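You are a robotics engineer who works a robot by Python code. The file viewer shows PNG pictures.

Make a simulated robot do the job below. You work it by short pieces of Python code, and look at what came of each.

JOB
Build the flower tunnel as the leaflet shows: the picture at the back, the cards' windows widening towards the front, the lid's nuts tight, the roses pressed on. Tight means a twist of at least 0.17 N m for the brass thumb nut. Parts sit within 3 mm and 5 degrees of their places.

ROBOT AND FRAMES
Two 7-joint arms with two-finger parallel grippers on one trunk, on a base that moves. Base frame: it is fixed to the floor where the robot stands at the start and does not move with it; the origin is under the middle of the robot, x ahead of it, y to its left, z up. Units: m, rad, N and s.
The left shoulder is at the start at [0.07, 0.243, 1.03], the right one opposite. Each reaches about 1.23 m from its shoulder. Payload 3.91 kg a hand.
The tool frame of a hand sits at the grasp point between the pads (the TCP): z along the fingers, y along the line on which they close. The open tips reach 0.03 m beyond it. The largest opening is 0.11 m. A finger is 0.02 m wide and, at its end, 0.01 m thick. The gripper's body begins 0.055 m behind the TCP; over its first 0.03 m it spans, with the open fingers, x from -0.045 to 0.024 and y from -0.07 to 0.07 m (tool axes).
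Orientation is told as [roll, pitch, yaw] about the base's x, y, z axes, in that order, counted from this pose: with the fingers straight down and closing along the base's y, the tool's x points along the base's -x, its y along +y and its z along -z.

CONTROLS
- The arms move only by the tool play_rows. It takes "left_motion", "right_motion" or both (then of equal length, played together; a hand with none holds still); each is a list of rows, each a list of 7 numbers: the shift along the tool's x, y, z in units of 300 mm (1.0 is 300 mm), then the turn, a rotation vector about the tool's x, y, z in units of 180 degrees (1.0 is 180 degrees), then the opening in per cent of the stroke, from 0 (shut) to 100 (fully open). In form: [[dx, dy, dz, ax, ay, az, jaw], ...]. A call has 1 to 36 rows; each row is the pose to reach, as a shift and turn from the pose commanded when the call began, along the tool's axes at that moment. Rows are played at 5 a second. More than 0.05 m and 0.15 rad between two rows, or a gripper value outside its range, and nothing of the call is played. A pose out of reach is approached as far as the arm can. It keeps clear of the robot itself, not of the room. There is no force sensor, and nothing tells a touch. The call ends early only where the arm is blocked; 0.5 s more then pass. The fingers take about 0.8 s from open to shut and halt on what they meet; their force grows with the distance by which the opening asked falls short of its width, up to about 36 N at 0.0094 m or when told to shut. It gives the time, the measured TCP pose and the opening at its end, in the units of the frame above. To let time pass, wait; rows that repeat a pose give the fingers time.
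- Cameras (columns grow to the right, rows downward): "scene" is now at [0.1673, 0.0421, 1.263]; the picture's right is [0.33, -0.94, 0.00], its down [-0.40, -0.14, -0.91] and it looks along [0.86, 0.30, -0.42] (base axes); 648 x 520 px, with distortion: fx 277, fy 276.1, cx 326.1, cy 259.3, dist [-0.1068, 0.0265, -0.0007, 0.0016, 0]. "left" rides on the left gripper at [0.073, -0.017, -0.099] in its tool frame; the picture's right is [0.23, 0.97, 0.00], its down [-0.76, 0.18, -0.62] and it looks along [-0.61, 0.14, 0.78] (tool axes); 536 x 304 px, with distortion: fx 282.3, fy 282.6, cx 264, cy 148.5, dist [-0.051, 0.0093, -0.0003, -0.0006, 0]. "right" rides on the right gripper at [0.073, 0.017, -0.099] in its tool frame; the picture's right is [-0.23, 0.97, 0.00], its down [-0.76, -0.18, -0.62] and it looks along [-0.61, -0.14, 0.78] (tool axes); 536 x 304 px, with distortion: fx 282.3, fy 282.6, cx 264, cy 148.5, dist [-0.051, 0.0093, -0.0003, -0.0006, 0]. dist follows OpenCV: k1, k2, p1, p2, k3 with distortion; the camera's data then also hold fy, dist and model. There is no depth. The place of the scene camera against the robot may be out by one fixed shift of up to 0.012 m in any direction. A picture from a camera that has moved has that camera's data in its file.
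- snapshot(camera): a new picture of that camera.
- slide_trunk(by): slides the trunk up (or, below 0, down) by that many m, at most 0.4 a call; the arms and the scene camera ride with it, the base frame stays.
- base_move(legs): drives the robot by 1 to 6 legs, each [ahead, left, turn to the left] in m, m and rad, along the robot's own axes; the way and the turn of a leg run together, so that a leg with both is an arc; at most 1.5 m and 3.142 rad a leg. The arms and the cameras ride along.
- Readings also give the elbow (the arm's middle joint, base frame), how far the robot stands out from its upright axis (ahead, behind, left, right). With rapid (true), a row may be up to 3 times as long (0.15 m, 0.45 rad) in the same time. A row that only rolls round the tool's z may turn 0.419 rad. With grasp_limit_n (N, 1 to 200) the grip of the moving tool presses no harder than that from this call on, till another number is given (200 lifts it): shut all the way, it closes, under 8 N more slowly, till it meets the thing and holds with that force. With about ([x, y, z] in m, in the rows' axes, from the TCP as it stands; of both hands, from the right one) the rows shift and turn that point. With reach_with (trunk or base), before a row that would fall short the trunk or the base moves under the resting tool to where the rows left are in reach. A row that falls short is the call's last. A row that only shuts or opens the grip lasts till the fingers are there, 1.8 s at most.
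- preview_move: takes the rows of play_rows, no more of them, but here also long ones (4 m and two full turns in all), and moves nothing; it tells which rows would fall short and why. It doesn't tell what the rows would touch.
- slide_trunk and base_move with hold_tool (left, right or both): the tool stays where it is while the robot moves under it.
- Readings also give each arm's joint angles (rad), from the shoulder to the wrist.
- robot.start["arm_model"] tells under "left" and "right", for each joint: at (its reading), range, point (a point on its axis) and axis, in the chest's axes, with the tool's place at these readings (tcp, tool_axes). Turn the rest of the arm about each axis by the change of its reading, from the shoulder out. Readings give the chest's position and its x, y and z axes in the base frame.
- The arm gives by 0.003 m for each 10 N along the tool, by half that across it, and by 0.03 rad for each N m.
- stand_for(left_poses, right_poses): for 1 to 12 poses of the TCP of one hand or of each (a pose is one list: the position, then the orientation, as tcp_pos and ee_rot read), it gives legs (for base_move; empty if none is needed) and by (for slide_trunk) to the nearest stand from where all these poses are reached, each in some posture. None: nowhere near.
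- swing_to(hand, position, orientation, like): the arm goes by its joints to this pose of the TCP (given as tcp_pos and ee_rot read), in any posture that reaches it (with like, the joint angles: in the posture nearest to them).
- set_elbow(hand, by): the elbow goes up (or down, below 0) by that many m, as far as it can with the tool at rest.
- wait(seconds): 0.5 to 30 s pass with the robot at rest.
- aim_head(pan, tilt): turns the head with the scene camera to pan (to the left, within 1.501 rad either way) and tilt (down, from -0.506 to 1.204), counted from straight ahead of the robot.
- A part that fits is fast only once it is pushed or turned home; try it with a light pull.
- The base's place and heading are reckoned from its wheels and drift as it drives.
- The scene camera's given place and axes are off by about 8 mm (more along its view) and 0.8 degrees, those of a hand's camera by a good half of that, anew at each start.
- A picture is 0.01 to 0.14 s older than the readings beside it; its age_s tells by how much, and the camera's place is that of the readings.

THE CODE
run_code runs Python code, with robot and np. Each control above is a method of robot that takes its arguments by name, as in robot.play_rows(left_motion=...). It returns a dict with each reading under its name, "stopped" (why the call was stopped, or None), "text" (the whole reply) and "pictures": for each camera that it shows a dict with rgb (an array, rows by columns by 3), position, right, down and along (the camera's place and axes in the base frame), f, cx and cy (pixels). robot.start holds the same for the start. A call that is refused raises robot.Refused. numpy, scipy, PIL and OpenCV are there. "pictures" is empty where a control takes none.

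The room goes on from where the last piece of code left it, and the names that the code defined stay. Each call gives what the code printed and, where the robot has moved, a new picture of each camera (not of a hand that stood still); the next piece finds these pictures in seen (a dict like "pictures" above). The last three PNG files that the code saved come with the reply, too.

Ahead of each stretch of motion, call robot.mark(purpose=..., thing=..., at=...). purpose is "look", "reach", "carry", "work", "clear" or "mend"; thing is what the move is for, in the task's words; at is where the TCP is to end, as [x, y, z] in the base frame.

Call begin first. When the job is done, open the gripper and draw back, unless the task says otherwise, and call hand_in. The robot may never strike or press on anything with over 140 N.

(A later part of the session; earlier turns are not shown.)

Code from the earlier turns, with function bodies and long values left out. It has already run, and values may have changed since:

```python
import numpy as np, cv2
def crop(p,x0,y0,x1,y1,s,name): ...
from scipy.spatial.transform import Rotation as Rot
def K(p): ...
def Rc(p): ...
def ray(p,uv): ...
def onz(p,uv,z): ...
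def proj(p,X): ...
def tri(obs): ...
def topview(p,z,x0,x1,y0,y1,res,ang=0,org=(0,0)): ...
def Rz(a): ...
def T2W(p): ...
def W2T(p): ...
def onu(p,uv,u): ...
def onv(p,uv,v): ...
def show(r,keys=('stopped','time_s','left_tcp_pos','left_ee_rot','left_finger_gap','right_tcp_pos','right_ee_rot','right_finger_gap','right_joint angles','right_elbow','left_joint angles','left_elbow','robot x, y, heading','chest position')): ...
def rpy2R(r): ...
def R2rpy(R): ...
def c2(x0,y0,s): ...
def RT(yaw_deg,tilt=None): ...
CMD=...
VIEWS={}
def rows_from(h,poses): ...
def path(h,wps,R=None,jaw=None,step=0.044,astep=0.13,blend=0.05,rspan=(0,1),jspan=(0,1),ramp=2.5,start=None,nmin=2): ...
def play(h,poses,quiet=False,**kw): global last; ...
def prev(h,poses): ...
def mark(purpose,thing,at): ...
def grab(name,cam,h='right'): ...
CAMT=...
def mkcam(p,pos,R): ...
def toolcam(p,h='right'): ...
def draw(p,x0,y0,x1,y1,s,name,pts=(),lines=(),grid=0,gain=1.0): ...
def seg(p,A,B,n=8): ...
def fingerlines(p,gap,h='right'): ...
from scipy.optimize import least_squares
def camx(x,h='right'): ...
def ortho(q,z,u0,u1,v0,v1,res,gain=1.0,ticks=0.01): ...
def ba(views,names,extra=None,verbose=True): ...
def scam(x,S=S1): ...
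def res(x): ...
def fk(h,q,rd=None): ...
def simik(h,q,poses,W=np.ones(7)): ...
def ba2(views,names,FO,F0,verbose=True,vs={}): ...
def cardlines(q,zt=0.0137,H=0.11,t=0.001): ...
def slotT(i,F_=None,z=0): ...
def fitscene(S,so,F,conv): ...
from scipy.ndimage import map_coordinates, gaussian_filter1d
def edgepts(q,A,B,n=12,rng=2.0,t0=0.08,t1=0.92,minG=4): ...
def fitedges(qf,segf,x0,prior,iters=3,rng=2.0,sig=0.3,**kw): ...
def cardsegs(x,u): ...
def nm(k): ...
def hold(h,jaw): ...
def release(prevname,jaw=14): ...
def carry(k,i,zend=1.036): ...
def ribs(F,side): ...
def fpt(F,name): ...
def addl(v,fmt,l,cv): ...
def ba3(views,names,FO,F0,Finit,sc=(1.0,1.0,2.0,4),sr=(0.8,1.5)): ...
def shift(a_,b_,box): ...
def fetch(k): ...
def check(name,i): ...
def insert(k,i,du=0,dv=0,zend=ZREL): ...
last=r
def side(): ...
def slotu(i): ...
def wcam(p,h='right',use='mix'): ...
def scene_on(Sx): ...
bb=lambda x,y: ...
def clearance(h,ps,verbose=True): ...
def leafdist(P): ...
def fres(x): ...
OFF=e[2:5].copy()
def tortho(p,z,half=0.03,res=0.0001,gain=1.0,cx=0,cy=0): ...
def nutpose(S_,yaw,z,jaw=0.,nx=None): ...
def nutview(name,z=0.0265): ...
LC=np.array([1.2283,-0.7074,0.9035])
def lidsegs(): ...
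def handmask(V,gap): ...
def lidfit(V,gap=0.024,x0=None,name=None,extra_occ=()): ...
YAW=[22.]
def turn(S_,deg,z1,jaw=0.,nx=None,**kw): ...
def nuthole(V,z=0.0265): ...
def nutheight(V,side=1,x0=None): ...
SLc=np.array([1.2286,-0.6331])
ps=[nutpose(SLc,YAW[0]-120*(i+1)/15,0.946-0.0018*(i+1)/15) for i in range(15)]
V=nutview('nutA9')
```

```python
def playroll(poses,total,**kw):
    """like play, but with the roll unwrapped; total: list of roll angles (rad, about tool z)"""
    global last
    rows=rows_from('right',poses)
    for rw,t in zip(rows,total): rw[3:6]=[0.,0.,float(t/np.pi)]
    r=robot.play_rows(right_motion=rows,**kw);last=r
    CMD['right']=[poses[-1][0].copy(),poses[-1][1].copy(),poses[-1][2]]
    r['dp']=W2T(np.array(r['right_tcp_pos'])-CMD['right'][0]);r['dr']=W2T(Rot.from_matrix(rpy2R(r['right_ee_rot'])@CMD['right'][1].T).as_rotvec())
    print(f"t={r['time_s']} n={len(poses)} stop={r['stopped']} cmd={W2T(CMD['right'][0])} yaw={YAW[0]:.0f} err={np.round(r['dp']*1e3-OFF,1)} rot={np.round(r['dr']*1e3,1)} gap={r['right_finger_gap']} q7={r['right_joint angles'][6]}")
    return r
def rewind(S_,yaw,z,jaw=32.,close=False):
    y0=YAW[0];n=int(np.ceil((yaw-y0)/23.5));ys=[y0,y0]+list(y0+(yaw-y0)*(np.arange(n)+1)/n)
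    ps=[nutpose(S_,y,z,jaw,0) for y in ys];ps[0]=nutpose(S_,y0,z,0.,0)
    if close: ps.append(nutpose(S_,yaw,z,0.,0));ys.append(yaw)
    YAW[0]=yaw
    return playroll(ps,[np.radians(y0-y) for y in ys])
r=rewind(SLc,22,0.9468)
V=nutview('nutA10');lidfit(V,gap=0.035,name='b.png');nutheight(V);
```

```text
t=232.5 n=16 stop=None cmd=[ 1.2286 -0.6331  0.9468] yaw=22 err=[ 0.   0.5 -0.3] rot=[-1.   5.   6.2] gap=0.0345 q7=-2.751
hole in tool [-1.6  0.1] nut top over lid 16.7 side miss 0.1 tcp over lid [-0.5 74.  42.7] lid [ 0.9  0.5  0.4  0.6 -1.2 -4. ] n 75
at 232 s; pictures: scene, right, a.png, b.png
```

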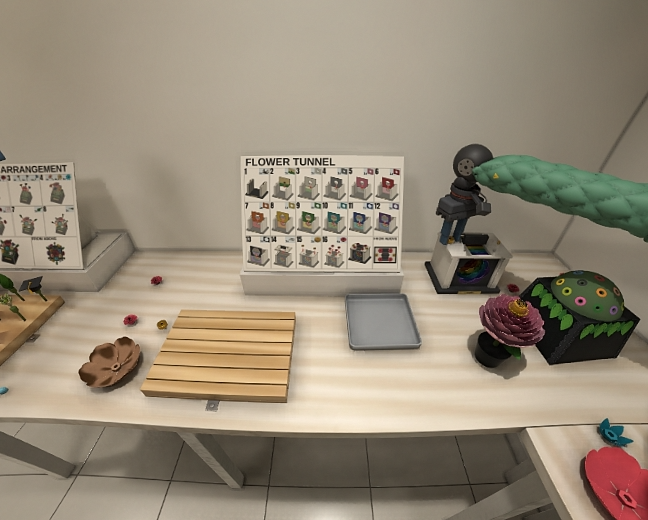

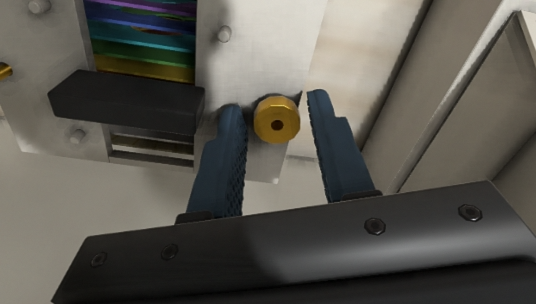

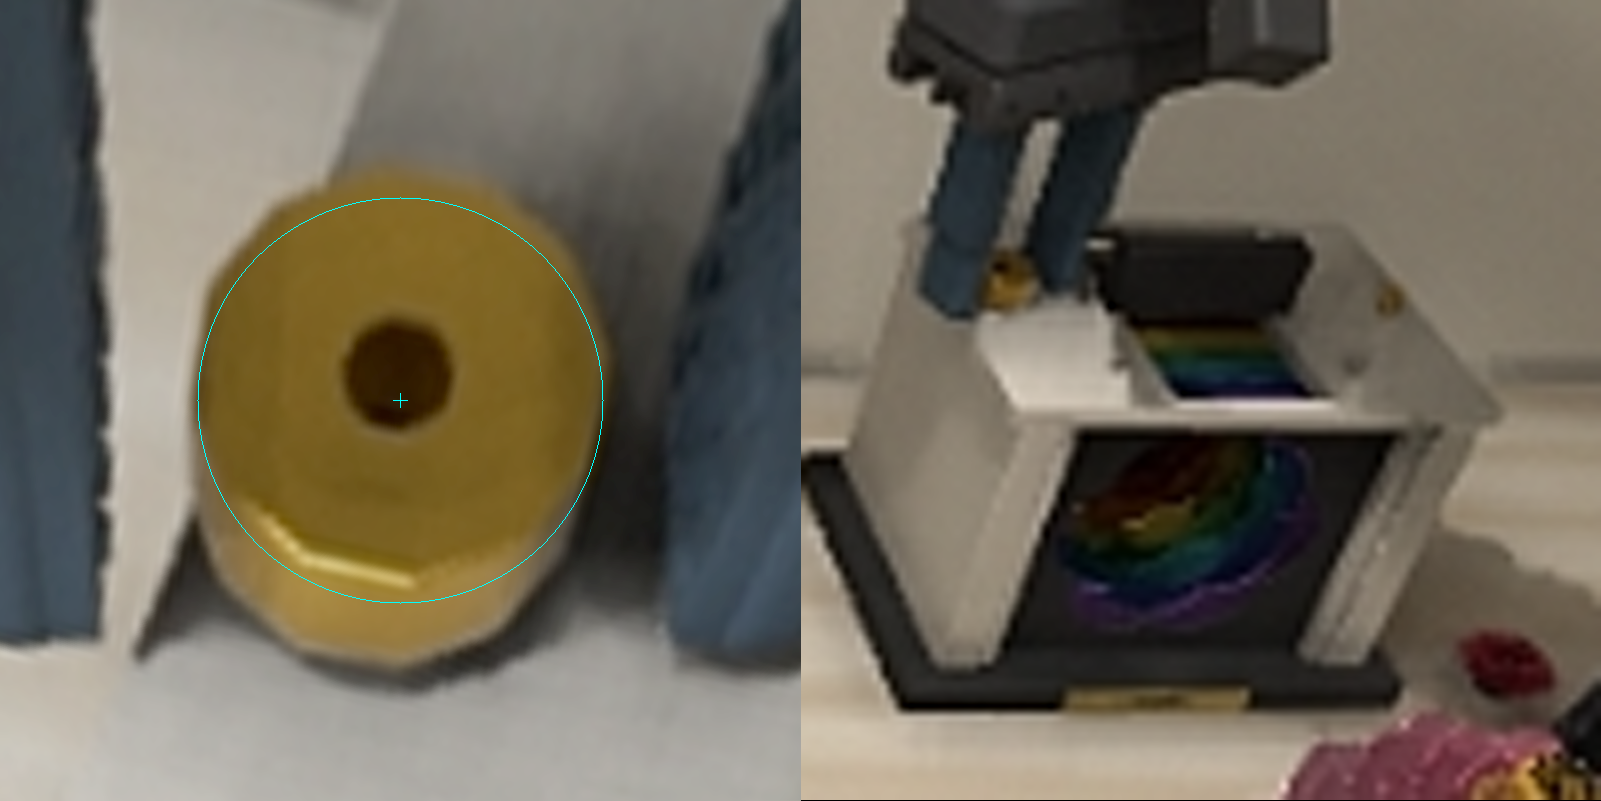

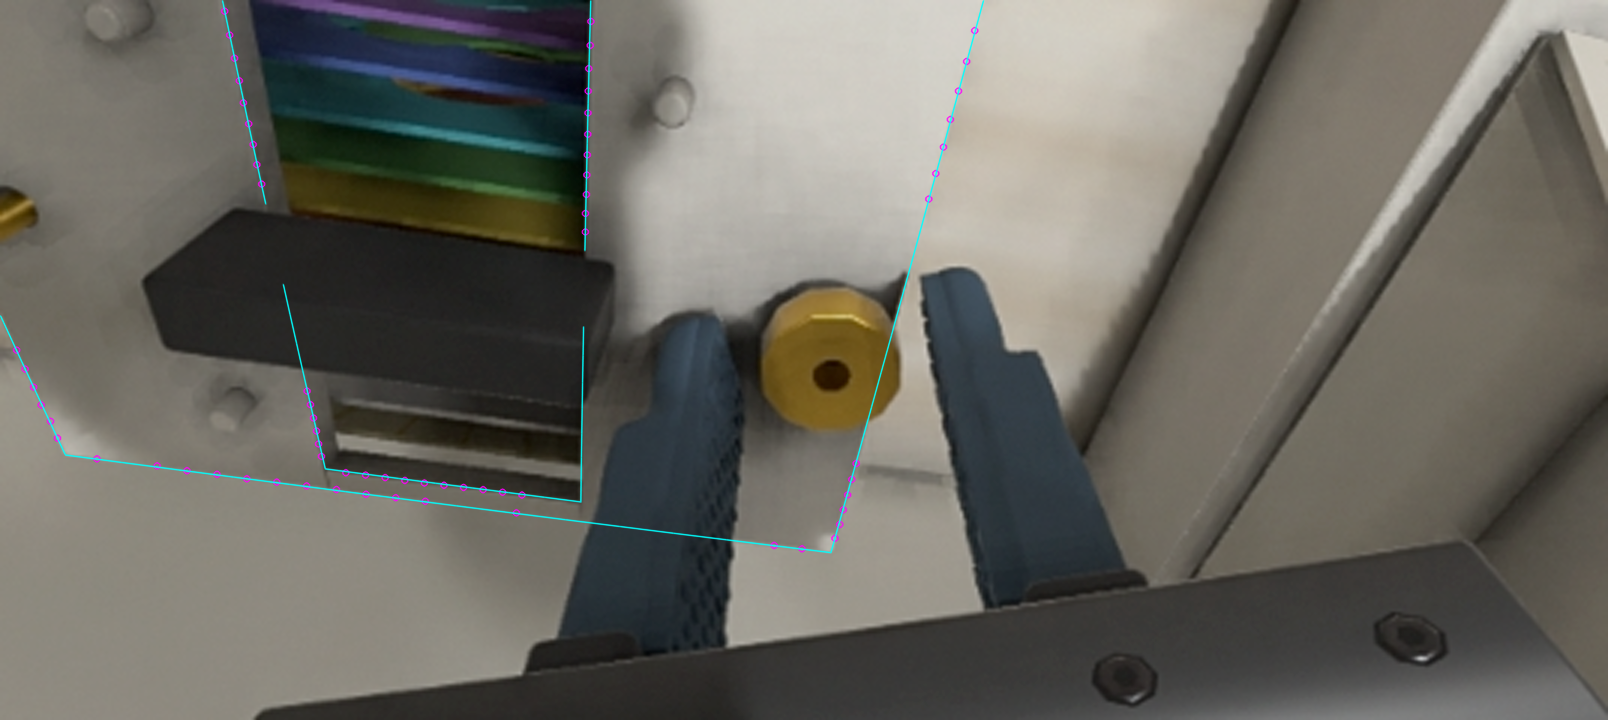

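```python
SLc=np.array([1.2292,-0.6329])
r=play('right',[nutpose(SLc,22,0.9470,0.,0)])
V=nutview('nutA11');nutheight(V)
r=play('right',[nutpose(SLc,22,z,0.,0) for z in (0.9485,0.950)])
V=nutview('nutA12');nutheight(V);
```

```text
t=234.5 n=1 stop=None cmd=[ 1.2292 -0.6329  0.947 ] err(mm)=[-2.8 -2.7  0.9] rot(mrad)=[-5.4 -0.  -3.8] gap=0.0229 elbow=[ 0.84 -0.96  1.14] q=[1.597, 0.953, -1.587, 1.731, -1.562, 1.574, -2.74] chestz=1.1319
hole in tool [-1.6 -0.2] nut top over lid 16.7 side miss 0.0 tcp over lid [-0.6 74.3 42.7] lid [ 1.3  0.5  0.4  1.8 -3.9 -5.4] n 75
t=235.2 n=2 stop=None cmd=[ 1.2292 -0.6329  0.95  ] err(mm)=[-2.  -3.1 -1.7] rot(mrad)=[-5.4 -0.  -3.8] gap=0.023 elbow=[ 0.84 -0.96  1.14] q=[1.599, 0.955, -1.585, 1.731, -1.562, 1.576, -2.738] chestz=1.1323
hole in tool [-1.6 -0.2] nut top over lid 16.7 side miss 0.1 tcp over lid [-0.5 74.3 43.1] lid [ 1.6  0.3  1.7  7.9 -4.2 -7.1] n 73
at 235 s; pictures: scene, right, a.png
```

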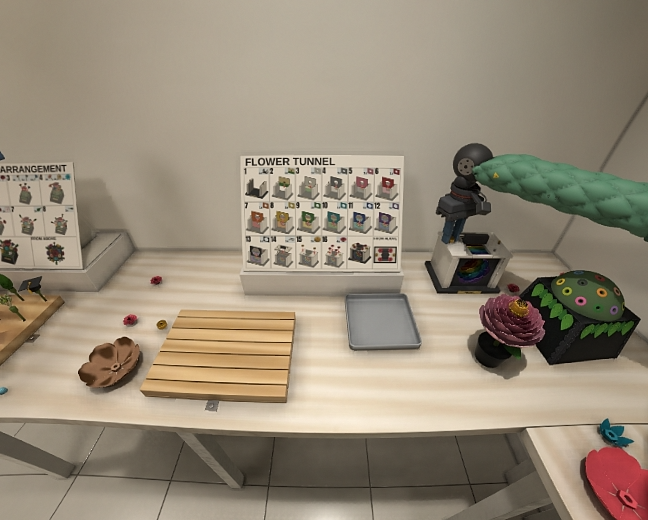

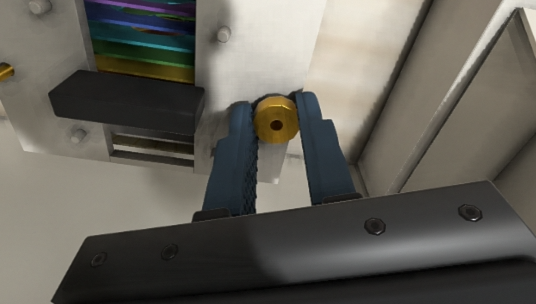

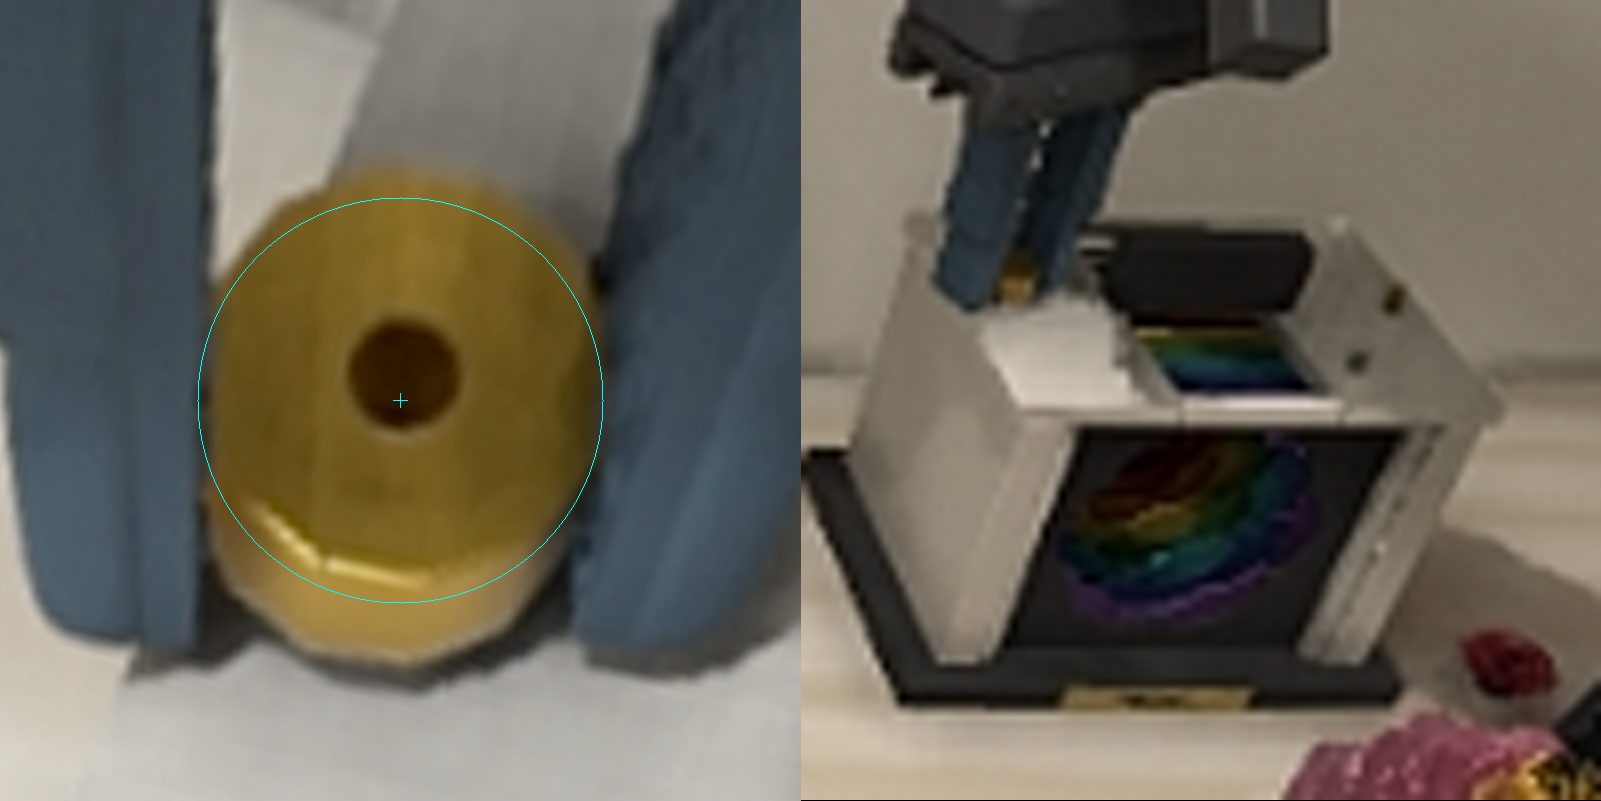

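```python
CAMT['right'][0]=CAMT['right'][0]+np.array([0.0008,0.0002,0]);LC=np.array([1.2277,-0.7074,0.9035])
def nutheight(V,side=1,x0=None,gap=0.024):
    o=lidfit(V,x0=x0,gap=gap);x=o['x'];P,uv=nuthole(V);q=wcam(V);c0,d=ray(q,uv);c0=W2T(c0);d=W2T(d)
    Rl=Rot.from_rotvec(x[3:]*1e-3).as_matrix();c0=Rl.T@(c0-LC-x[:3]*1e-3);d=Rl.T@d
    S_=np.array([0.0008,side*0.0746]);t=((S_-c0[:2])@d[:2])/(d[:2]@d[:2]);X=c0+t*d
    print('hole in tool',np.round(P[:2]*1e3,2),'nut top over lid %.1f'%(X[2]*1e3),'side miss %.1f'%(np.linalg.norm(X[:2]-S_)*1e3),'tcp over lid',np.round(o['tcp_over_lid'],1),'lid',np.round(x,1),'n',o['n'])
    return X[2],o
for n_ in ('nutA5','nutA7','nutA8','nutA9','nutA11'): nutheight(VIEWS[n_])
def roll(S_,deg,z,stepdeg=18,jaw=0.,**kw):
    y0=YAW[0];n=int(np.ceil(abs(deg)/stepdeg));ys=list(y0-deg*(np.arange(n)+1)/n)
    if np.linalg.norm(T2W([S_[0],S_[1],z])-CMD['right'][0])>1e-6: ys=[y0]+ys
    YAW[0]=y0-deg
    return playroll([nutpose(S_,y,z,jaw,0) for y in ys],[np.radians(y0-y) for y in ys],**kw)
r=roll(SLc,160,0.9458)
V=nutview('nutA13');nutheight(V);
```

```text
hole in tool [2.3 0.3] nut top over lid 16.5 side miss 0.2 tcp over lid [ 1.6 75.  45.8] lid [ 0.7 -0.1 -0.  -0.4 -1.  -5.3] n 73
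hole in tool [1.3 0. ] nut top over lid 16.5 side miss 0.0 tcp over lid [ 2.1 73.2 42.9] lid [-0.7  0.5  0.4  3.7  0.2 -8.7] n 49
hole in tool [ 0.9 -0.1] nut top over lid 16.1 side miss 0.4 tcp over lid [ 0.8 75.  42.6] lid [-0.1 -0.4 -0.3 -1.   0.  -8.5] n 63
hole in tool [0.8 0. ] nut top over lid 16.1 side miss 0.1 tcp over lid [ 1.7 75.6 41.8] lid [-0.3 -0.3 -0.4 -4.2 -0.3 -4. ] n 50
hole in tool [-0.8  0. ] nut top over lid 15.8 side miss 0.1 tcp over lid [ 0.2 74.4 42.7] lid [ 1.   0.4  0.4  1.8 -3.9 -5.5] n 77
t=237.7 n=10 stop=None cmd=[ 1.2292 -0.6329  0.9458] yaw=-138 err=[0.3 1.4 0.3] rot=[-4.2  0.2 -1.2] gap=0.0225 q7=0.049
hole in tool [-0.6  0. ] nut top over lid 17.5 side miss 0.7 tcp over lid [ 0.4 75.2 41.8] lid [ 1.3 -0.1  0.6 -8.6  0.3 -4.4] n 73
at 238 s; pictures: scene, right, a.png
```

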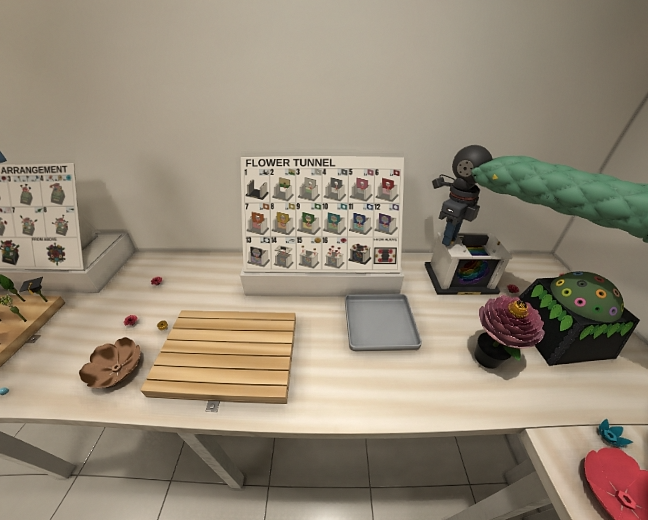

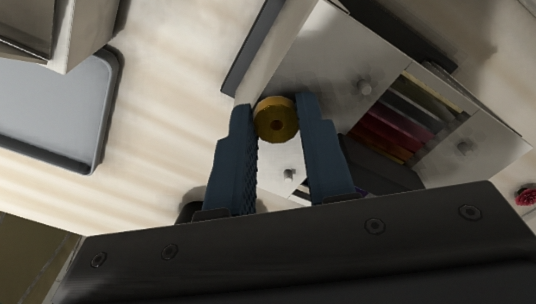

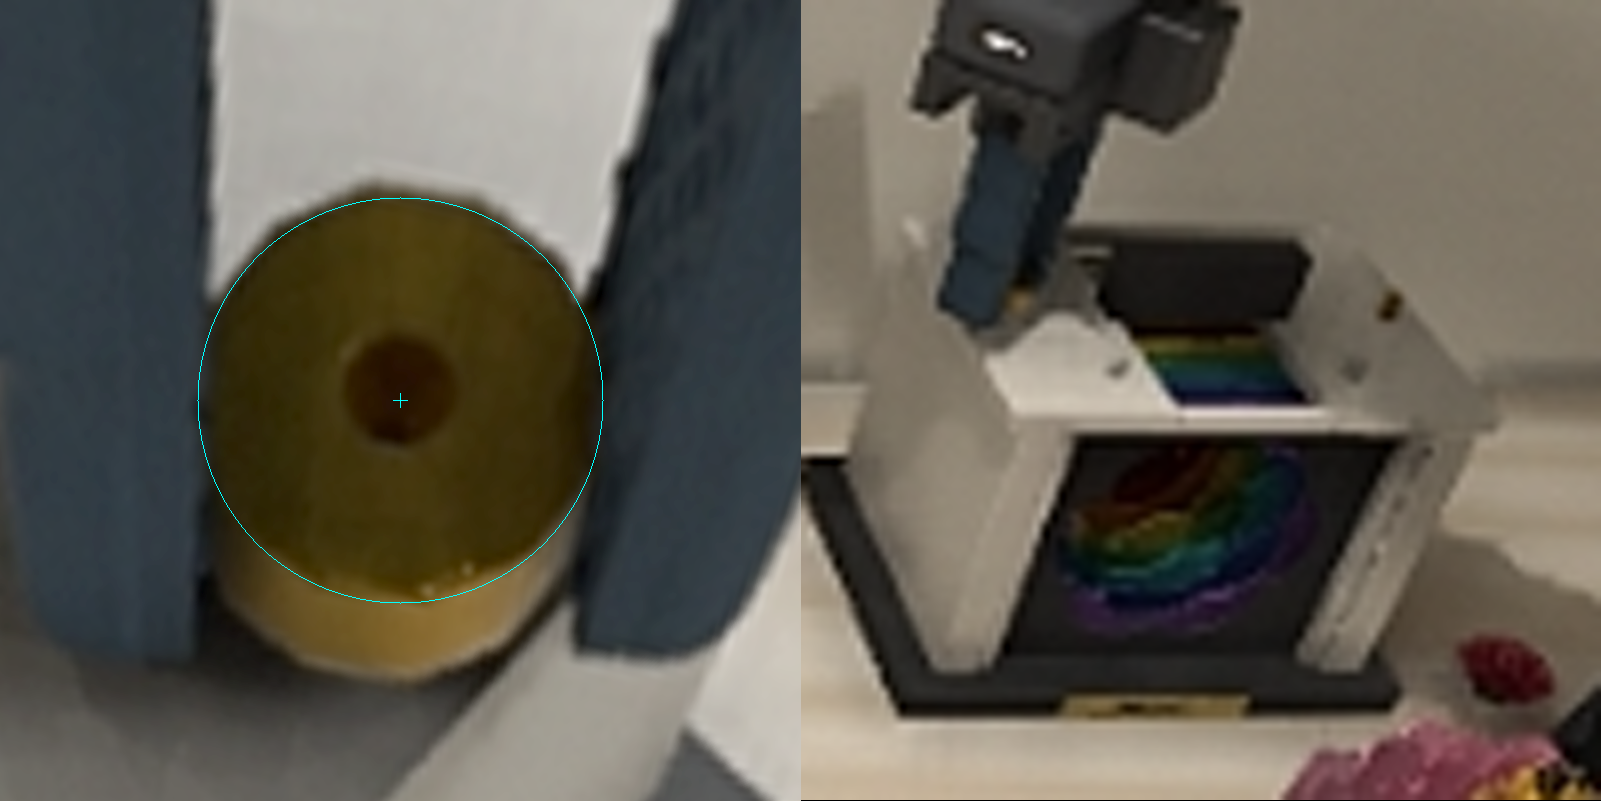

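```python
r=roll(SLc,160,0.9452)
V=nutview('nutA14');h_,o=nutheight(V)
assert abs(o['x'][5])<25
r=rewind(SLc,22,0.9462)
V=nutview('nutA15');nutheight(V,gap=0.035);
```

```text
t=240.2 n=10 stop=None cmd=[ 1.2292 -0.6329  0.9452] yaw=-298 err=[-0.9  0.1 -0.5] rot=[-3.1  0.5  1.1] gap=0.0225 q7=2.841
hole in tool [-0.6  0.1] nut top over lid 15.3 side miss 0.0 tcp over lid [ 1.1 74.3 41.3] lid [-0.   0.2  0.2 -1.5 -1.  -4. ] n 56
t=244.1 n=16 stop=None cmd=[ 1.2292 -0.6329  0.9462] yaw=22 err=[-0.5 -0.  -1. ] rot=[-1.9 -0.8  4.2] gap=0.0348 q7=-2.749
hole in tool [0.1 0.9] nut top over lid 15.0 side miss 0.1 tcp over lid [ 1.1 73.8 42.4] lid [ 0.1  0.7 -0.2  1.1 -1.7 -6.5] n 68
at 244 s; pictures: scene, right, a.png
```

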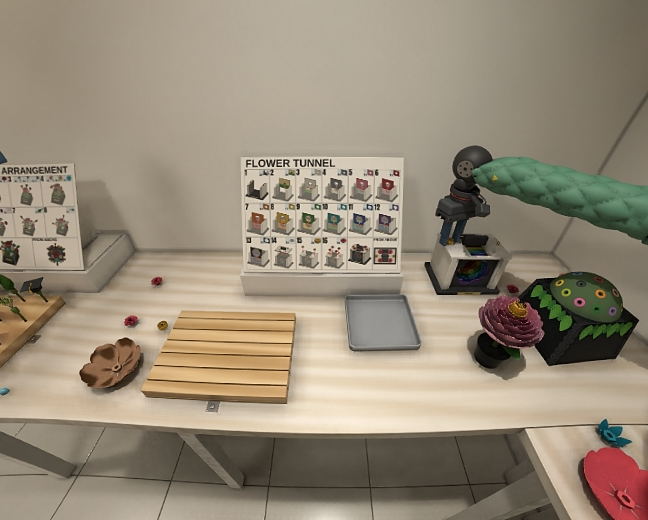

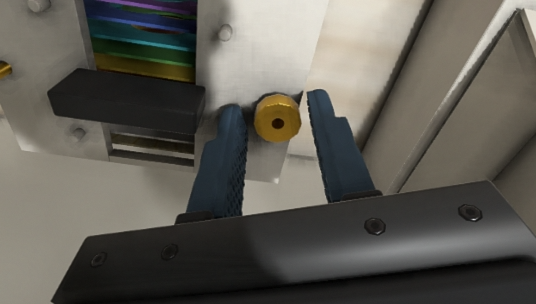

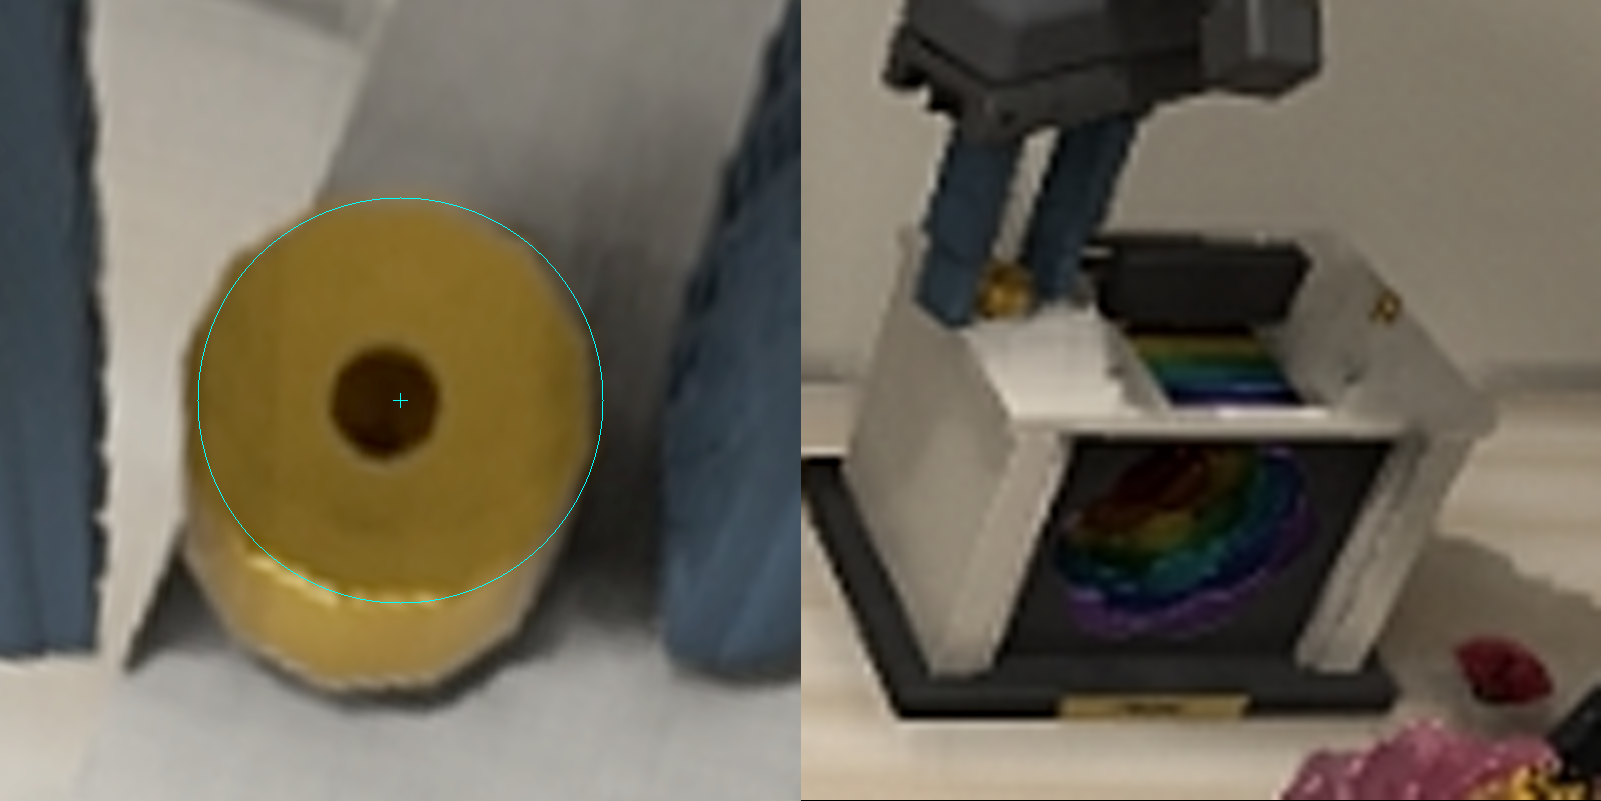

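```python
def stroke(S_,z,deg=320,stepdeg=21,close=True,**kw):
    y0=YAW[0];n=int(np.ceil(deg/stepdeg));ys=list(y0-deg*(np.arange(n)+1)/n)
    ps=[];al=[]
    if close:
        if np.linalg.norm(T2W([S_[0],S_[1],z])-CMD['right'][0])>1e-6: ps.append(nutpose(S_,y0,z,CMD['right'][2],0));al.append(0)
        ps.append(nutpose(S_,y0,z,0.,0));al.append(0)
    YAW[0]=y0-deg
    return playroll(ps+[nutpose(S_,y,z,0.,0) for y in ys],al+[np.radians(y0-y) for y in ys],**kw)
def rewind(S_,yaw,z,jaw=32.):
    y0=YAW[0];n=int(np.ceil((yaw-y0)/23.5));ys=list(y0+(yaw-y0)*(np.arange(n)+1)/n)
    p0=CMD['right'][0].copy();ps=[(p0,CMD['right'][1].copy(),jaw)];al=[0]
    if np.linalg.norm(T2W([S_[0],S_[1],z])-p0)>1e-6: ps.append(nutpose(S_,y0,z,jaw,0));al.append(0)
    YAW[0]=yaw
    return playroll(ps+[nutpose(S_,y,z,jaw,0) for y in ys],al+[np.radians(y0-y) for y in ys])
r=stroke(SLc,0.9462)
V=nutview('nutA16');h_,o=nutheight(V)
assert abs(o['x'][5])<25
r=rewind(SLc,22,0.9452)
V=nutview('nutA17');nutheight(V,gap=0.035);print(r['chest position'],r['head pan, tilt'])
```

```text
t=249.1 n=17 stop=None cmd=[ 1.2292 -0.6329  0.9462] yaw=-298 err=[ 1.7 -0.2  0.4] rot=[1.  6.2 2.1] gap=0.0227 q7=2.836
hole in tool [0.8 0.2] nut top over lid 14.3 side miss 0.1 tcp over lid [ 1.7 74.5 41.8] lid [ 0.7 -0.1  1.  -1.8 -0.4 -7.6] n 54
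t=253.3 n=16 stop=None cmd=[ 1.2292 -0.6329  0.9452] yaw=22 err=[ 1.6 -0.3  1.1] rot=[ 1.3 -0.6 -1.8] gap=0.0347 q7=-2.745
hole in tool [0.5 0.3] nut top over lid 14.1 side miss 0.0 tcp over lid [ 1.  74.3 42. ] lid [ 1.3  0.1  0.2 -0.4 -4.7 -9.3] n 68
[0.5234, -0.0344, 1.1348] [0.002, 0.658]
at 253 s; pictures: scene, a.png
```

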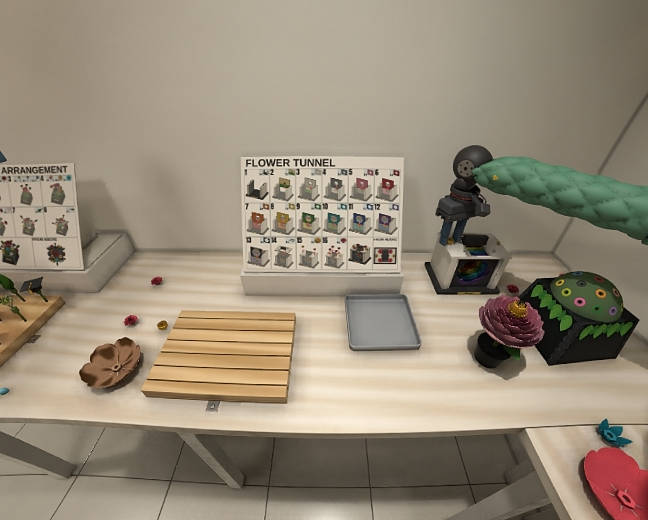

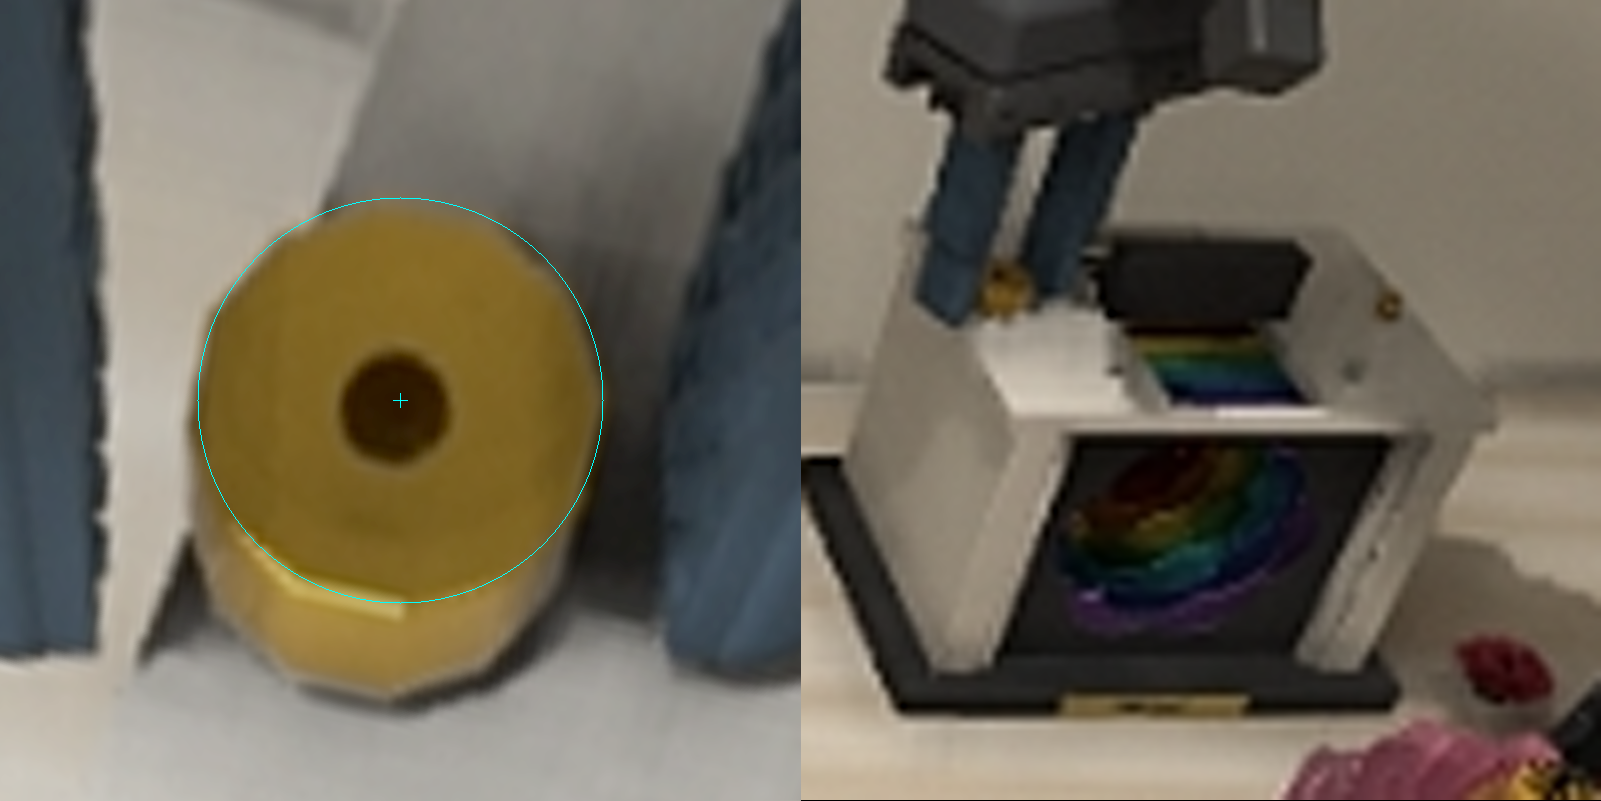

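```python
r=stroke(SLc,0.9445)
V=nutview('nutA18');h_,o=nutheight(V)
assert abs(o['x'][5])<25
r=rewind(SLc,22,0.9445)
V=nutview('nutA19');nutheight(V,gap=0.035);
```

```text
t=258.5 n=18 stop=None cmd=[ 1.2292 -0.6329  0.9445] yaw=-298 err=[ 0.6  0.  -2.1] rot=[-0.8  2.7  3.1] gap=0.0229 q7=2.838
hole in tool [-0.4  0.1] nut top over lid 13.5 side miss 0.0 tcp over lid [ 1.4 74.6 39.3] lid [ 0.4 -0.   0.7 -0.9 -0.2 -5.1] n 54
t=262.3 n=15 stop=None cmd=[ 1.2292 -0.6329  0.9445] yaw=22 err=[-0.1  0.4 -0.7] rot=[-5.  -0.9  1.2] gap=0.0348 q7=-2.745
hole in tool [0.3 0.4] nut top over lid 13.3 side miss 0.1 tcp over lid [ 1.1 74.4 40.5] lid [ 0.4  0.2  0.1 -1.3 -4.3 -6.1] n 69
at 262 s; pictures: scene, a.png
```

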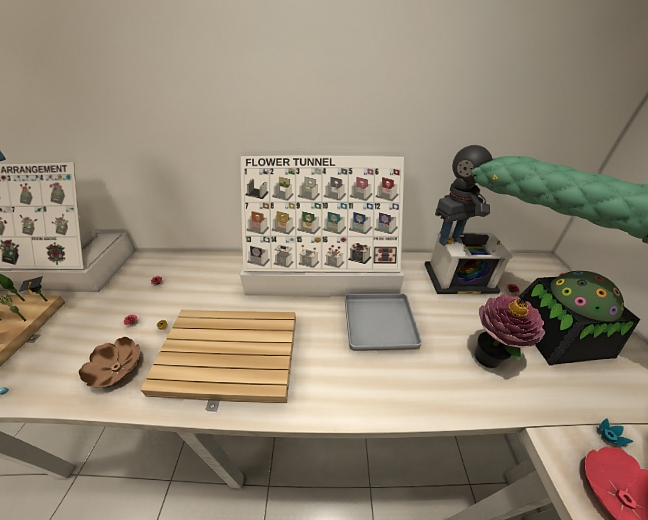

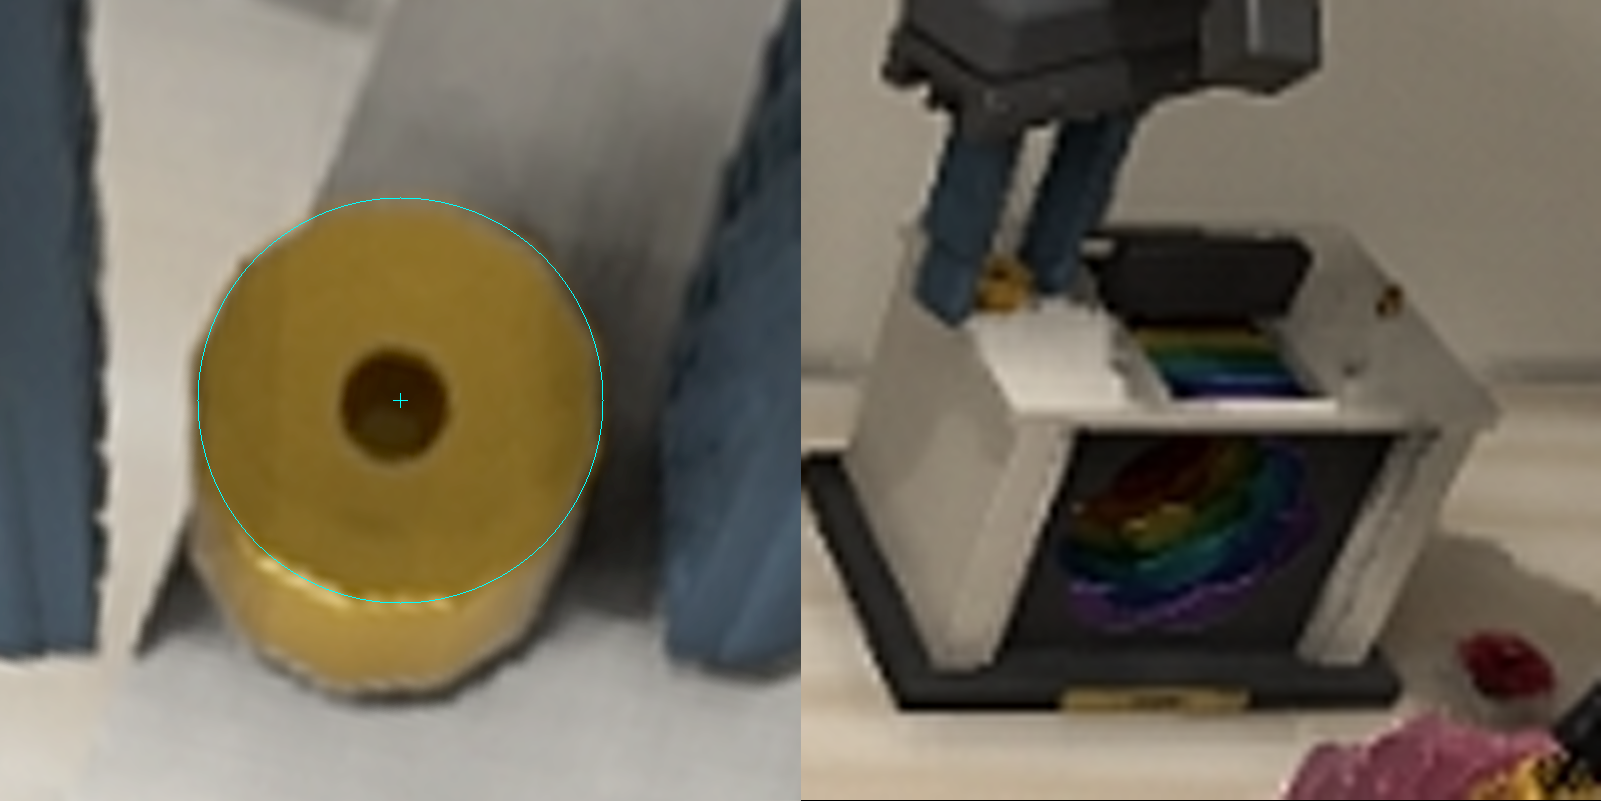

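```python
def nutphase(V,z=0.0265):
    P,_=nuthole(V,z);res=0.0001;half=0.022
    B=tortho(V,z,half=half,res=res,cx=P[0],cy=P[1]).astype(np.float32);n=B.shape[0]//2
    sat=(B[...,0]-B[...,2])/(B.sum(2)+30)
    out=[]
    for a0,cen,rr in ((0,np.array([0.,0]),(100,140)),(180,np.array([52.,-8]),(95,135))):
        an=np.radians(a0+np.arange(-48,49,2));rs=np.arange(*rr,0.5);R_=[]
        for t in an:
            pr=map_coordinates(sat,[n+cen[0]-rs*np.cos(t),n+cen[1]+rs*np.sin(t)],order=1);g=-gaussian_filter1d(pr,5,order=1);R_.append(rs[np.argmax(g)])
        R_=np.array(R_);A=np.c_[np.ones_like(an),np.cos(an),np.sin(an),np.cos(12*an),np.sin(12*an)]
        s=least_squares(lambda w:A@w-R_,np.linalg.lstsq(A,R_,rcond=None)[0],loss='soft_l1').x;out.append(s[3]+1j*s[4])
    z_=sum(out);return np.degrees(np.angle(z_))/12%30,abs(z_)/2
for n_ in ('nutA6','nutA7','nutA8','nutA9','nutA10','nutA11','nutA13','nutA14','nutA15','nutA16','nutA17','nutA18','nutA19'): print(n_,np.round(nutphase(VIEWS[n_]),1),end='; ')
SREF=VIEWS['nutA19']['scene']
def framemoved(Sx):
    g=lambda p:cv2.resize(cv2.cvtColor(p['rgb'],cv2.COLOR_RGB2GRAY),None,fx=4,fy=4,interpolation=cv2.INTER_CUBIC)
    a_,b_=g(SREF),g(Sx);o=[]
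    for x0,y0,x1,y1 in ((436,276,504,298),(470,335,515,372)):
        sc=cv2.matchTemplate(b_[4*(y0-6):4*(y1+6),4*(x0-6):4*(x1+6)],a_[4*y0:4*y1,4*x0:4*x1],cv2.TM_CCOEFF_NORMED);_,mx,_,loc=cv2.minMaxLoc(sc);o.append((np.array(loc)/4-6,mx))
    return o[0][0]-o[1][0],round(o[0][1],3)
CNT=[0]
def look(side=1,gap=0.024):
    CNT[0]+=1;V=nutview('nut_%d'%CNT[0]);h_,o=nutheight(V,side,gap=gap);ph=nutphase(V);fm=framemoved(V['scene'])
    print('   phase',np.round(ph,1),'frame shift px',fm);return dict(h=h_,lid=o['x'],ph=ph[0],fm=fm)
print();o0=look(gap=0.035);ph=o0['ph']
for i in range(4):
    r=stroke(SLc,0.9436 if i==0 else W2T(CMD['right'][0])[2],deg=80,stepdeg=16,close=(i==0),grasp_limit_n=8)
    o=look();d=(o['ph']-ph+15)%30-15;ph=o['ph']
    if np.abs(o['fm'][0]).max()>1.1 or o['fm'][1]<0.9 or abs(d)>5: print('STOP',d);break
```

```text
nutA6 [10.6  1.3]; nutA7 [8.3 1. ]; nutA8 [7.4 1.4]; nutA9 [6.5 1.5]; nutA10 [23.9  1.7]; nutA11 [22.6  1.9]; nutA13 [25.6  1.9]; nutA14 [23.4  1. ]; nutA15 [12.6  1.7]; nutA16 [7.3 1.3]; nutA17 [27.9  1.4]; nutA18 [22.9  1.6]; nutA19 [12.1  1.6]; 
hole in tool [0.3 0.4] nut top over lid 13.2 side miss 0.1 tcp over lid [ 1.  74.4 40.5] lid [ 0.4  0.2  0.2 -1.4 -3.8 -6.3] n 69
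   phase [12.4  1.6] frame shift px (array([0., 0.]), 1.0)
t=265.2 n=7 stop=None cmd=[ 1.2292 -0.6329  0.9436] yaw=-58 err=[-0.1  0.4  0.1] rot=[-4.7  1.8 -1.5] gap=0.0227 q7=-1.349
hole in tool [0.  0.1] nut top over lid 13.0 side miss 0.1 tcp over lid [ 1.8 74.4 39.1] lid [ -0.3   0.3   1.1   0.4  -0.  -11.3] n 58
   phase [5.5 1.7] frame shift px (array([-0.25,  0.  ]), 0.988)
STOP -6.848312279839028
at 265 s; pictures: scene, right, a.png
```

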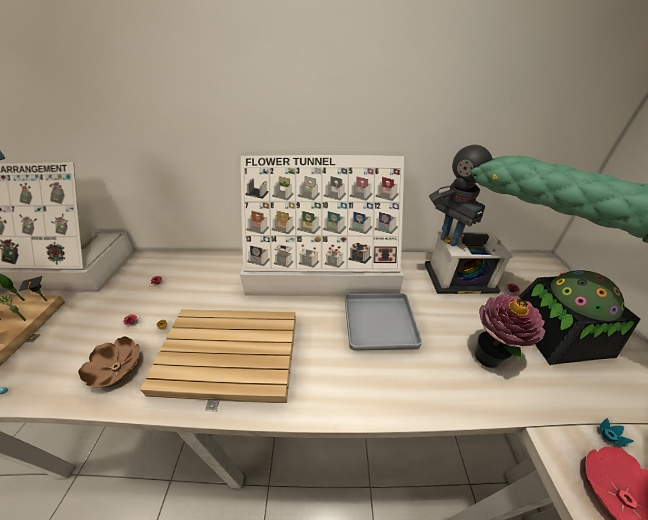

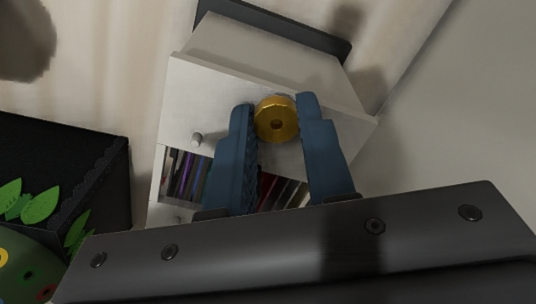

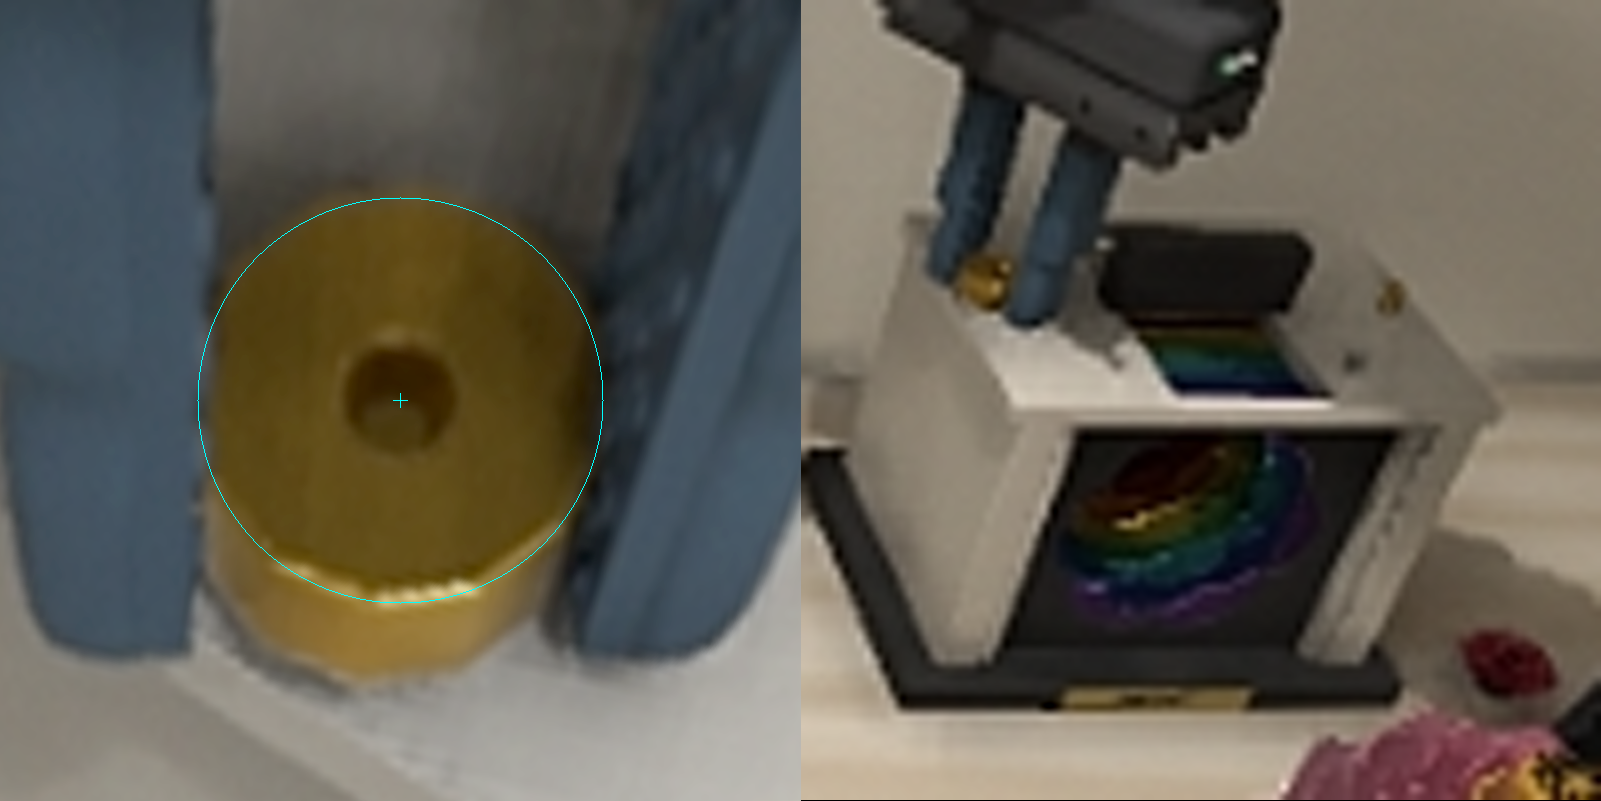

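```python
def steps(S_,n,ph,side=1,deg=80):
    for i in range(n):
        r=stroke(S_,W2T(CMD['right'][0])[2],deg=deg,stepdeg=16,close=False)
        o=look(side);d=(o['ph']-ph+15)%30-15;ph=o['ph']
        if np.abs(o['fm'][0]).max()>1.1 or o['fm'][1]<0.9 or abs(d)>5: print('STOP',d);return False
    return True
if steps(SLc,3,o['ph']):
    r=rewind(SLc,22,0.9436);o=look(gap=0.035)
```

```text
t=266.7 n=5 stop=None cmd=[ 1.2292 -0.6329  0.9436] yaw=-138 err=[-0.1  0.4 -0. ] rot=[-3.6 -0.5 -2.2] gap=0.0228 q7=0.049
hole in tool [-0.1  0.1] nut top over lid 14.6 side miss 0.5 tcp over lid [ 0.1 74.8 39.2] lid [ 1.3 -0.1  0.9 -7.3  0.2 -5.1] n 74
   phase [5.1 1.7] frame shift px (array([ 0.25, -0.25]), 0.985)
t=268.4 n=5 stop=None cmd=[ 1.2292 -0.6329  0.9436] yaw=-218 err=[-0.1  0.2 -0.1] rot=[-5.4 -2.1 -4.2] gap=0.0235 q7=1.449
hole in tool [-0.6  0.3] nut top over lid 13.6 side miss 0.4 tcp over lid [ 1.2 75.4 38.6] lid [  0.2  -0.8   1.4  15.   -0.2 -17.3] n 49
   phase [29.8  1.4] frame shift px (array([ 0.25, -0.25]), 0.985)
STOP -5.271406568933841
at 268 s; pictures: scene, right, a.png
```

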